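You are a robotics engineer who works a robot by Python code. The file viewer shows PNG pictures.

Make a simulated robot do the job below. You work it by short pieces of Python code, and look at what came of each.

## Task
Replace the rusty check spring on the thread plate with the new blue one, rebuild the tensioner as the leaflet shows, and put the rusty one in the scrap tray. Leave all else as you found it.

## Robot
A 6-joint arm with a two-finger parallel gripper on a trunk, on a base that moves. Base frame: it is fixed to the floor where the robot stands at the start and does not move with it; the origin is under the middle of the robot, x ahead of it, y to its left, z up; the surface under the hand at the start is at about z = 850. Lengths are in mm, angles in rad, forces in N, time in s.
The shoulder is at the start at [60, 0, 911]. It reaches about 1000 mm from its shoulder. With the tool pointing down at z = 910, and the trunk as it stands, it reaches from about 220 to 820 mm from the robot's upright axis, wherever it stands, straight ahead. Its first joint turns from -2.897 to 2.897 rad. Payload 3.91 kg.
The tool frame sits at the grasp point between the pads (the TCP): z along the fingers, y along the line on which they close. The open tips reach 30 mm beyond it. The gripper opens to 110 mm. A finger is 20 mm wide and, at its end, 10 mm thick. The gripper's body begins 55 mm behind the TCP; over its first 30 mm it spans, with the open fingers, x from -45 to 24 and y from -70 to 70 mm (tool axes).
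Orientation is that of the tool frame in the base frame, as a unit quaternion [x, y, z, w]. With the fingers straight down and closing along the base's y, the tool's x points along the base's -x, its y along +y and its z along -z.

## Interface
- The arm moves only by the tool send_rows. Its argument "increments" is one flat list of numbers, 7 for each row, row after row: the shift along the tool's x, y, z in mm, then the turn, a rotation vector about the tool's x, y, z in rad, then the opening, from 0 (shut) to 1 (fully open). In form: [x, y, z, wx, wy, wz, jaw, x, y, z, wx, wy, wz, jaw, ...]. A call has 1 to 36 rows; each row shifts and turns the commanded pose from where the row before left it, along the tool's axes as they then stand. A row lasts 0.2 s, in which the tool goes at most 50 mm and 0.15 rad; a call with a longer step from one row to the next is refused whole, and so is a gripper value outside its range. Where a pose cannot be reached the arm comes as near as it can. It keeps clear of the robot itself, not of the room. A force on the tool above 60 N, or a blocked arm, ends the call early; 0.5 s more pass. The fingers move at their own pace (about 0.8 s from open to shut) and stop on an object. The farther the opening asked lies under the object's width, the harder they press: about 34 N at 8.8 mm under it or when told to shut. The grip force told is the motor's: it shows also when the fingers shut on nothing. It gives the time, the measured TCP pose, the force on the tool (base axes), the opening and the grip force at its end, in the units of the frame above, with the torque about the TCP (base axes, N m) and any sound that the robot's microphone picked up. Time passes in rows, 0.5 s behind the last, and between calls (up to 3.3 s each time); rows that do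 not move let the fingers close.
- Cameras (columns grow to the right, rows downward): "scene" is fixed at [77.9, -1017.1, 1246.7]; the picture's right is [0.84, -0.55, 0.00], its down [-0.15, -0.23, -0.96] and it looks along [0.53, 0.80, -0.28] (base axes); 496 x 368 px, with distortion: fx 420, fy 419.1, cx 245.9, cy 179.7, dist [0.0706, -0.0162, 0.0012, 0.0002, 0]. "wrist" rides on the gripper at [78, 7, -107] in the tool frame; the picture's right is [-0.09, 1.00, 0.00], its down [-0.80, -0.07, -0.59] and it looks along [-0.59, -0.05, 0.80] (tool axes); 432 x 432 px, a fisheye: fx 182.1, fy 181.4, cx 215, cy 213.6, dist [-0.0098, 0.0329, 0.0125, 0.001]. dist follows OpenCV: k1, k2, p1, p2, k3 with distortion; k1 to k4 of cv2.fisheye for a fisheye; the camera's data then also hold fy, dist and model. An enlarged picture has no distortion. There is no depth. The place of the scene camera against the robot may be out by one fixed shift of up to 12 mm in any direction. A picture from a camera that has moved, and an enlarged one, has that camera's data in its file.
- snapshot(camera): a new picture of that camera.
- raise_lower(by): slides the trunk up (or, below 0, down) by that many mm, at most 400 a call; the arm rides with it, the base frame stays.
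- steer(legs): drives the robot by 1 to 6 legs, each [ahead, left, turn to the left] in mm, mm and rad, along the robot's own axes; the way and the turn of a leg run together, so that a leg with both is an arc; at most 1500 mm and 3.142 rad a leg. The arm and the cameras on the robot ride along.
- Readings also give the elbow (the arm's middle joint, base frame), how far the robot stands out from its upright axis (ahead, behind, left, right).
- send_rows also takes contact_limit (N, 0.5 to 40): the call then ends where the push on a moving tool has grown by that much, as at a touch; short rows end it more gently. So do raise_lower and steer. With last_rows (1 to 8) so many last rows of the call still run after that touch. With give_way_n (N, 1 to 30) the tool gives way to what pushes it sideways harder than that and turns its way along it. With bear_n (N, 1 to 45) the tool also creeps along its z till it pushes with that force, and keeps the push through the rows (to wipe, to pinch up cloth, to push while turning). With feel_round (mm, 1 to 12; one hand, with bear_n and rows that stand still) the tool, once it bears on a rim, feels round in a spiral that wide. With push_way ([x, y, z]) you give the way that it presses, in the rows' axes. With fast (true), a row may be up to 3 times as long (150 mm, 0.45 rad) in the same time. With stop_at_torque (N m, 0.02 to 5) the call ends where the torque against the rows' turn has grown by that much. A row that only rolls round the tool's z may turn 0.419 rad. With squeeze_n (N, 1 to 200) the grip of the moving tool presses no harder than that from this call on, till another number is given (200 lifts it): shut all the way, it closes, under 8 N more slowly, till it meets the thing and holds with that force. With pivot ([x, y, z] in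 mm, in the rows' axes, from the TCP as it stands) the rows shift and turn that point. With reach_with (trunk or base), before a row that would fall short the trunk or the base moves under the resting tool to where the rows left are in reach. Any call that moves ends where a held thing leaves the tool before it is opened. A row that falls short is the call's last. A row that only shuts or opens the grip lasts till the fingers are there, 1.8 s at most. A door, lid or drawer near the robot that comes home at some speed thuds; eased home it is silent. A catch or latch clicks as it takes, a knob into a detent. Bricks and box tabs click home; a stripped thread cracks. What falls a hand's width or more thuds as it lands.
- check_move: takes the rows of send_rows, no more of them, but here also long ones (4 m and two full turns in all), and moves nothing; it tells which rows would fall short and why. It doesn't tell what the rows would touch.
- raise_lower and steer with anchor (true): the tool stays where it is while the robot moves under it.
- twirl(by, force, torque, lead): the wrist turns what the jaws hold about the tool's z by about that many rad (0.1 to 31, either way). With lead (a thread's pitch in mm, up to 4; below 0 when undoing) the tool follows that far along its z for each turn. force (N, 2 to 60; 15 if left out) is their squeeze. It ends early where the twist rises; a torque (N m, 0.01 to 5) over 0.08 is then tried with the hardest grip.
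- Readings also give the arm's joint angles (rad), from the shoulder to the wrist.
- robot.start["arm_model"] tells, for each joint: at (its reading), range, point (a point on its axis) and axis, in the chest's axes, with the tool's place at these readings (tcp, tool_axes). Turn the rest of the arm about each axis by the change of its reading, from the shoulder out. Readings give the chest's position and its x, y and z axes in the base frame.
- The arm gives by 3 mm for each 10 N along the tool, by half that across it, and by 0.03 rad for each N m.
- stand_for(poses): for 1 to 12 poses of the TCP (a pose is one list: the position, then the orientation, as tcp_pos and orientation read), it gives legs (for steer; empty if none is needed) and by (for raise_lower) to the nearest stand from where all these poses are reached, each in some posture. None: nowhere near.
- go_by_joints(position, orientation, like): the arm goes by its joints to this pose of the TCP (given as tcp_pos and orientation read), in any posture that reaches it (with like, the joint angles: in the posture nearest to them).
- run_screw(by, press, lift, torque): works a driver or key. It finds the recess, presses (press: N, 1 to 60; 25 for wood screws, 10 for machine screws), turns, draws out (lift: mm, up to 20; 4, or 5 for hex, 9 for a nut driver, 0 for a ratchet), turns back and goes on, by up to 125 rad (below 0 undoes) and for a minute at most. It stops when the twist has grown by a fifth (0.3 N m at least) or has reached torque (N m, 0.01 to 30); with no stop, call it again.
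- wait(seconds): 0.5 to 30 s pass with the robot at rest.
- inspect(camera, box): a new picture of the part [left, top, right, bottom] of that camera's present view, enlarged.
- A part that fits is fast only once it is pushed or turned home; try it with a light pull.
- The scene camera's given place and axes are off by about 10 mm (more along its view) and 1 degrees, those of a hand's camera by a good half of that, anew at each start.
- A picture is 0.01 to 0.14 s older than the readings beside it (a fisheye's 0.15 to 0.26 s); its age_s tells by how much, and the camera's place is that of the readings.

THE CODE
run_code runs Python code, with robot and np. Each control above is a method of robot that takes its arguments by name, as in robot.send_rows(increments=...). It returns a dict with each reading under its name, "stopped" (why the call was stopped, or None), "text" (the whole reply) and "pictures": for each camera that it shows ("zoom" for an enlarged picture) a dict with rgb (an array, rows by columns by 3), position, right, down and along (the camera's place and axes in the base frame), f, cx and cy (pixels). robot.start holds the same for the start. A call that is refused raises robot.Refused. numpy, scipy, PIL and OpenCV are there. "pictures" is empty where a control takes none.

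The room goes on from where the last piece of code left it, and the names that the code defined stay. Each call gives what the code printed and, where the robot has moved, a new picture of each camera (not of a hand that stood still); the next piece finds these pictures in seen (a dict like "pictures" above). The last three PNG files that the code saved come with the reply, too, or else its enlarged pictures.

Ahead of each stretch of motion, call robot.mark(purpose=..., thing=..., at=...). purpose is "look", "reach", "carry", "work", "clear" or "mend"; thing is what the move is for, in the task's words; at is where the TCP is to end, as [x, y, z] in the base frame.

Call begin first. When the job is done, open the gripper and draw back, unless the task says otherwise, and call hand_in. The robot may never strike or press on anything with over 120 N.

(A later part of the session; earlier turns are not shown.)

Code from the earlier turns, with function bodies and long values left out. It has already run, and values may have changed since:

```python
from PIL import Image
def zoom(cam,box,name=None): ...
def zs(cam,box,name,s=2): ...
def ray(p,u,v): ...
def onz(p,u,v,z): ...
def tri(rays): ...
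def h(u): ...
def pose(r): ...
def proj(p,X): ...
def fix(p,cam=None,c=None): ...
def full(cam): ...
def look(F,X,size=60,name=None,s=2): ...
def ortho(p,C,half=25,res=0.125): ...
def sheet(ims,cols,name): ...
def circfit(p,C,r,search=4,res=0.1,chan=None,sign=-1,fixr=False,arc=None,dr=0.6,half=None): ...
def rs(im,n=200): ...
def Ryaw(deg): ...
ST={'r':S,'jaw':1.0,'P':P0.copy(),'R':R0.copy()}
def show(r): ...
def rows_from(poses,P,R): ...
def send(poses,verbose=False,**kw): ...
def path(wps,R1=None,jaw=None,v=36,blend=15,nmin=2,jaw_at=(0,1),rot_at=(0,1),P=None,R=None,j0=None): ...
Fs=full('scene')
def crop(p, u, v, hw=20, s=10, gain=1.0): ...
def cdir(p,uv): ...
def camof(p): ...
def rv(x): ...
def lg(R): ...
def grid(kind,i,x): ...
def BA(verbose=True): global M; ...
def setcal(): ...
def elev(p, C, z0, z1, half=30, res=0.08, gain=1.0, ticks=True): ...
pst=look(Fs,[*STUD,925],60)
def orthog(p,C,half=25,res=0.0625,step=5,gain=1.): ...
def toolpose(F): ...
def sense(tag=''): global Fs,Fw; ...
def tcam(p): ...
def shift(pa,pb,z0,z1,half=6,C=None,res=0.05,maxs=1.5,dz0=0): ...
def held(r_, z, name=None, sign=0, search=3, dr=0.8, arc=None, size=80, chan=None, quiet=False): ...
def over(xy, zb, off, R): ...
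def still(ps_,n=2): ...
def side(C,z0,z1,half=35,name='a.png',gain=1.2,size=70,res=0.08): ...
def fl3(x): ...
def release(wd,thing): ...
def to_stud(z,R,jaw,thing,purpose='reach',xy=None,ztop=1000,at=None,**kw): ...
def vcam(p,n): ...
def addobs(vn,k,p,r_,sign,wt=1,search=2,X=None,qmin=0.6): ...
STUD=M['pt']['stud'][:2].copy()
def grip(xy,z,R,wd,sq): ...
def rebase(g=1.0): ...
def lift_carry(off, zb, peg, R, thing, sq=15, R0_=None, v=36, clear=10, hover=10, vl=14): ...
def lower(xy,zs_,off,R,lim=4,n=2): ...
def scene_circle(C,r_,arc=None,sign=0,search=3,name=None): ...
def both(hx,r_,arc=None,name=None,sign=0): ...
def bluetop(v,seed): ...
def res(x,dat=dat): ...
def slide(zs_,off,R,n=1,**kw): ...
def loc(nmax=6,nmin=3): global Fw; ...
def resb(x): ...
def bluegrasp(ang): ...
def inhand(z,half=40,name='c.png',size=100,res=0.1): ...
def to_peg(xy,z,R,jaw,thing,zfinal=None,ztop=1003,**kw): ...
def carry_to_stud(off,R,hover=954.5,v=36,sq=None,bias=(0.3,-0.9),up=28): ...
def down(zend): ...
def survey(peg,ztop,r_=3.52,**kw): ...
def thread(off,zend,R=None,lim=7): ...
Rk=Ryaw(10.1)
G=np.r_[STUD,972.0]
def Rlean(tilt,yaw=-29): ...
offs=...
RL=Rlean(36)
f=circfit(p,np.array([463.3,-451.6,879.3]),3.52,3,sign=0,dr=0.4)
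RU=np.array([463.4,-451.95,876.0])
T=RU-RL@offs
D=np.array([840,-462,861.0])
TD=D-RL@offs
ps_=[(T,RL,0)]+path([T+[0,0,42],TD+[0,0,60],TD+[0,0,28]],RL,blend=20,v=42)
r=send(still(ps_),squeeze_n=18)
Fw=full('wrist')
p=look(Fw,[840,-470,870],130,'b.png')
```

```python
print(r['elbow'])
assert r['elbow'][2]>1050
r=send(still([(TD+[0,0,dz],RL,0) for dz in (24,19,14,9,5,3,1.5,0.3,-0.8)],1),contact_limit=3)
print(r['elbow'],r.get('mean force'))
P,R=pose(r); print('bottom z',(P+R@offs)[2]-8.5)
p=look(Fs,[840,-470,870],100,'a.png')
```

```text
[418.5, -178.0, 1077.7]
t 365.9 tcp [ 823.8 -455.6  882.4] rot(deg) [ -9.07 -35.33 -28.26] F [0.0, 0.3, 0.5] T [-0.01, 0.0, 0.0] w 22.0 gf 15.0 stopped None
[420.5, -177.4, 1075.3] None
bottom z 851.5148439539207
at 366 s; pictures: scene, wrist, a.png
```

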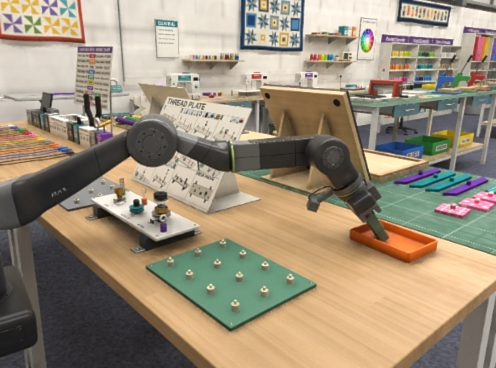

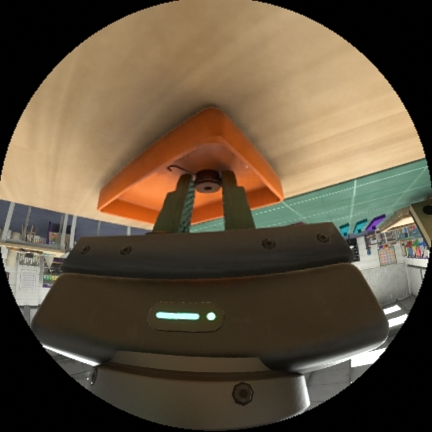

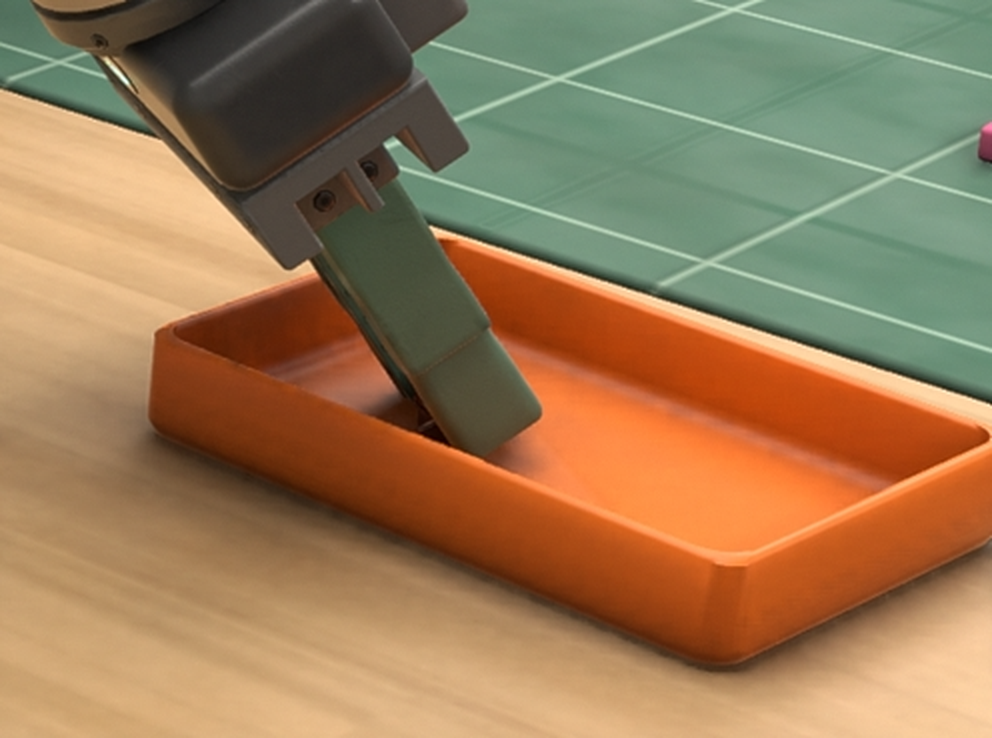

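```python
E=np.array([690,-400,1040.])
robot.mark(purpose='clear',thing='rusty check spring',at=fl3(E))
r=send([(ST['P'].copy(),RL,36/110)])
r=send(still(path([ST['P']+[-4,2,55],E],Rlean(25),jaw=110,blend=30,jaw_at=(0.25,0.8),rot_at=(0.3,1))),squeeze_n=200)
Fw=full('wrist')
p=look(Fw,[840,-475,860],90,'b.png')
p=look(Fs,[*STUD,925],60)
Image.fromarray(np.hstack([elev(pst,STUD,878,962,34,res=0.11),elev(p,STUD,878,962,34,res=0.11)])).save('a.png')
print('knob',shift(pst,p,950,955,5),'dial',shift(pst,p,926,932,8),'cup',shift(pst,p,904,916,8))
pp=zs('scene',[85,170,205,260],'c.png')
```

```text
t 366.9 tcp [ 824.1 -455.2  882.4] rot(deg) [ -9.07 -35.21 -28.27] F [0.4, 0.5, 1.7] T [-0.02, 0.01, 0.0] w 35.8 gf 0.2 stopped None
t 369.4 tcp [ 687.5 -400.  1041.5] rot(deg) [ -6.3  -24.51 -28.71] F [0.0, -0.4, -0.1] T [0.01, 0.0, 0.0] w 107.7 gf 0.2 stopped None
knob (0.0, -0.067, 0.995) dial (0.3, 0.202, 0.98) cup (0.4, 0.219, 0.99)
at 369 s; pictures: scene, wrist, b.png, a.png, c.png
```

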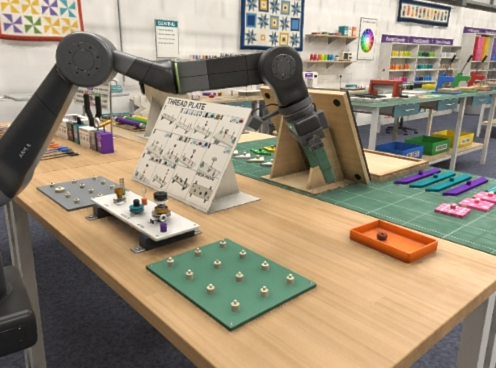

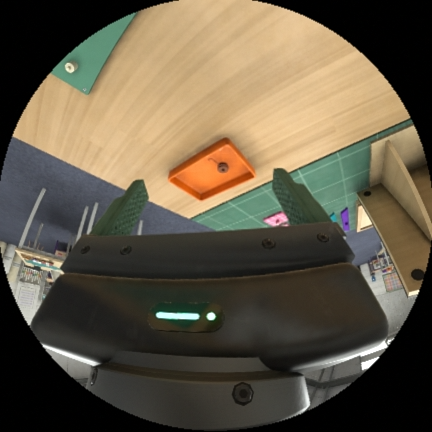

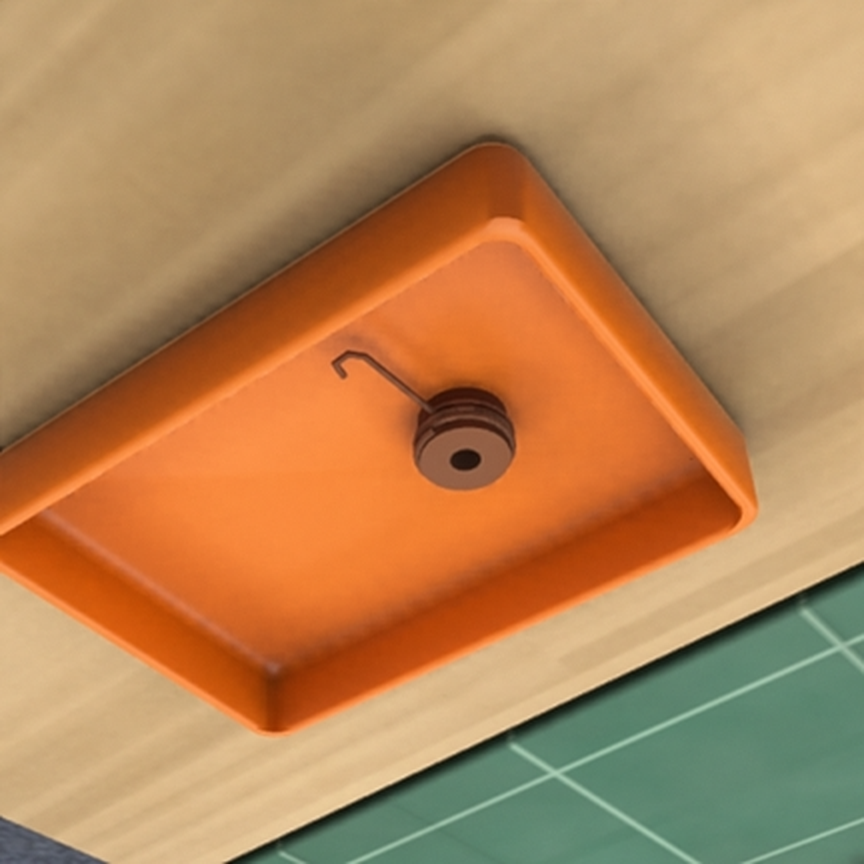

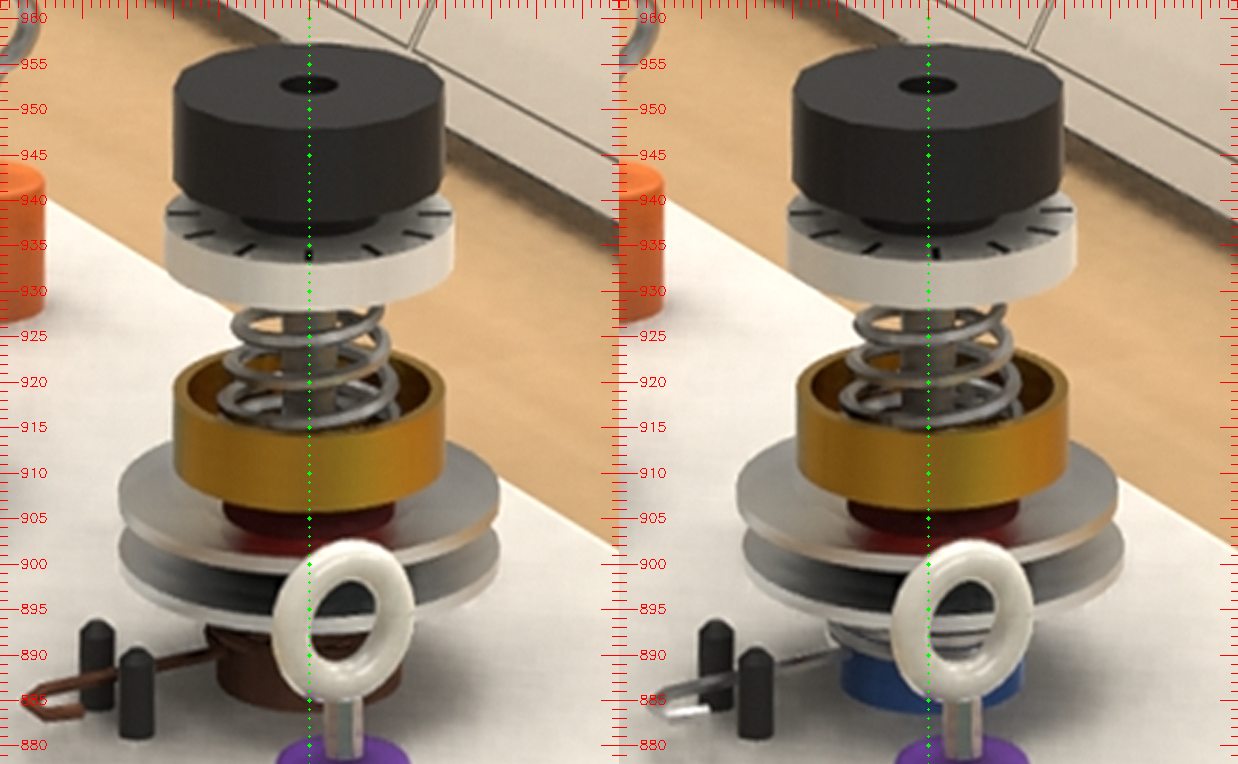

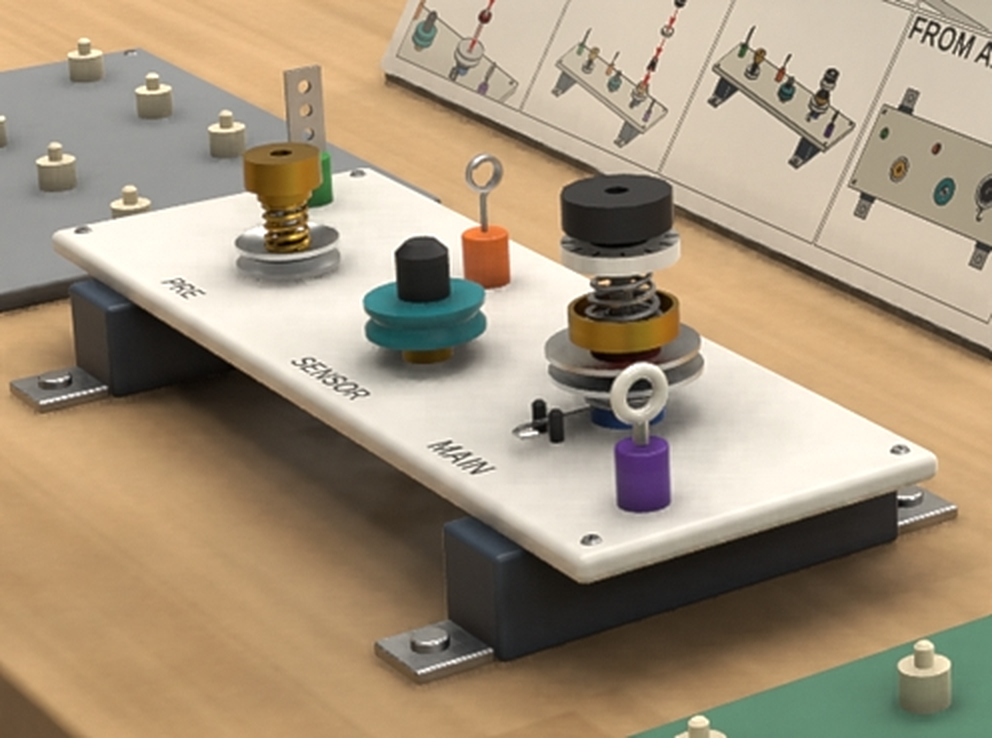

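Request:
hand_in()

```text
Handed in.
```

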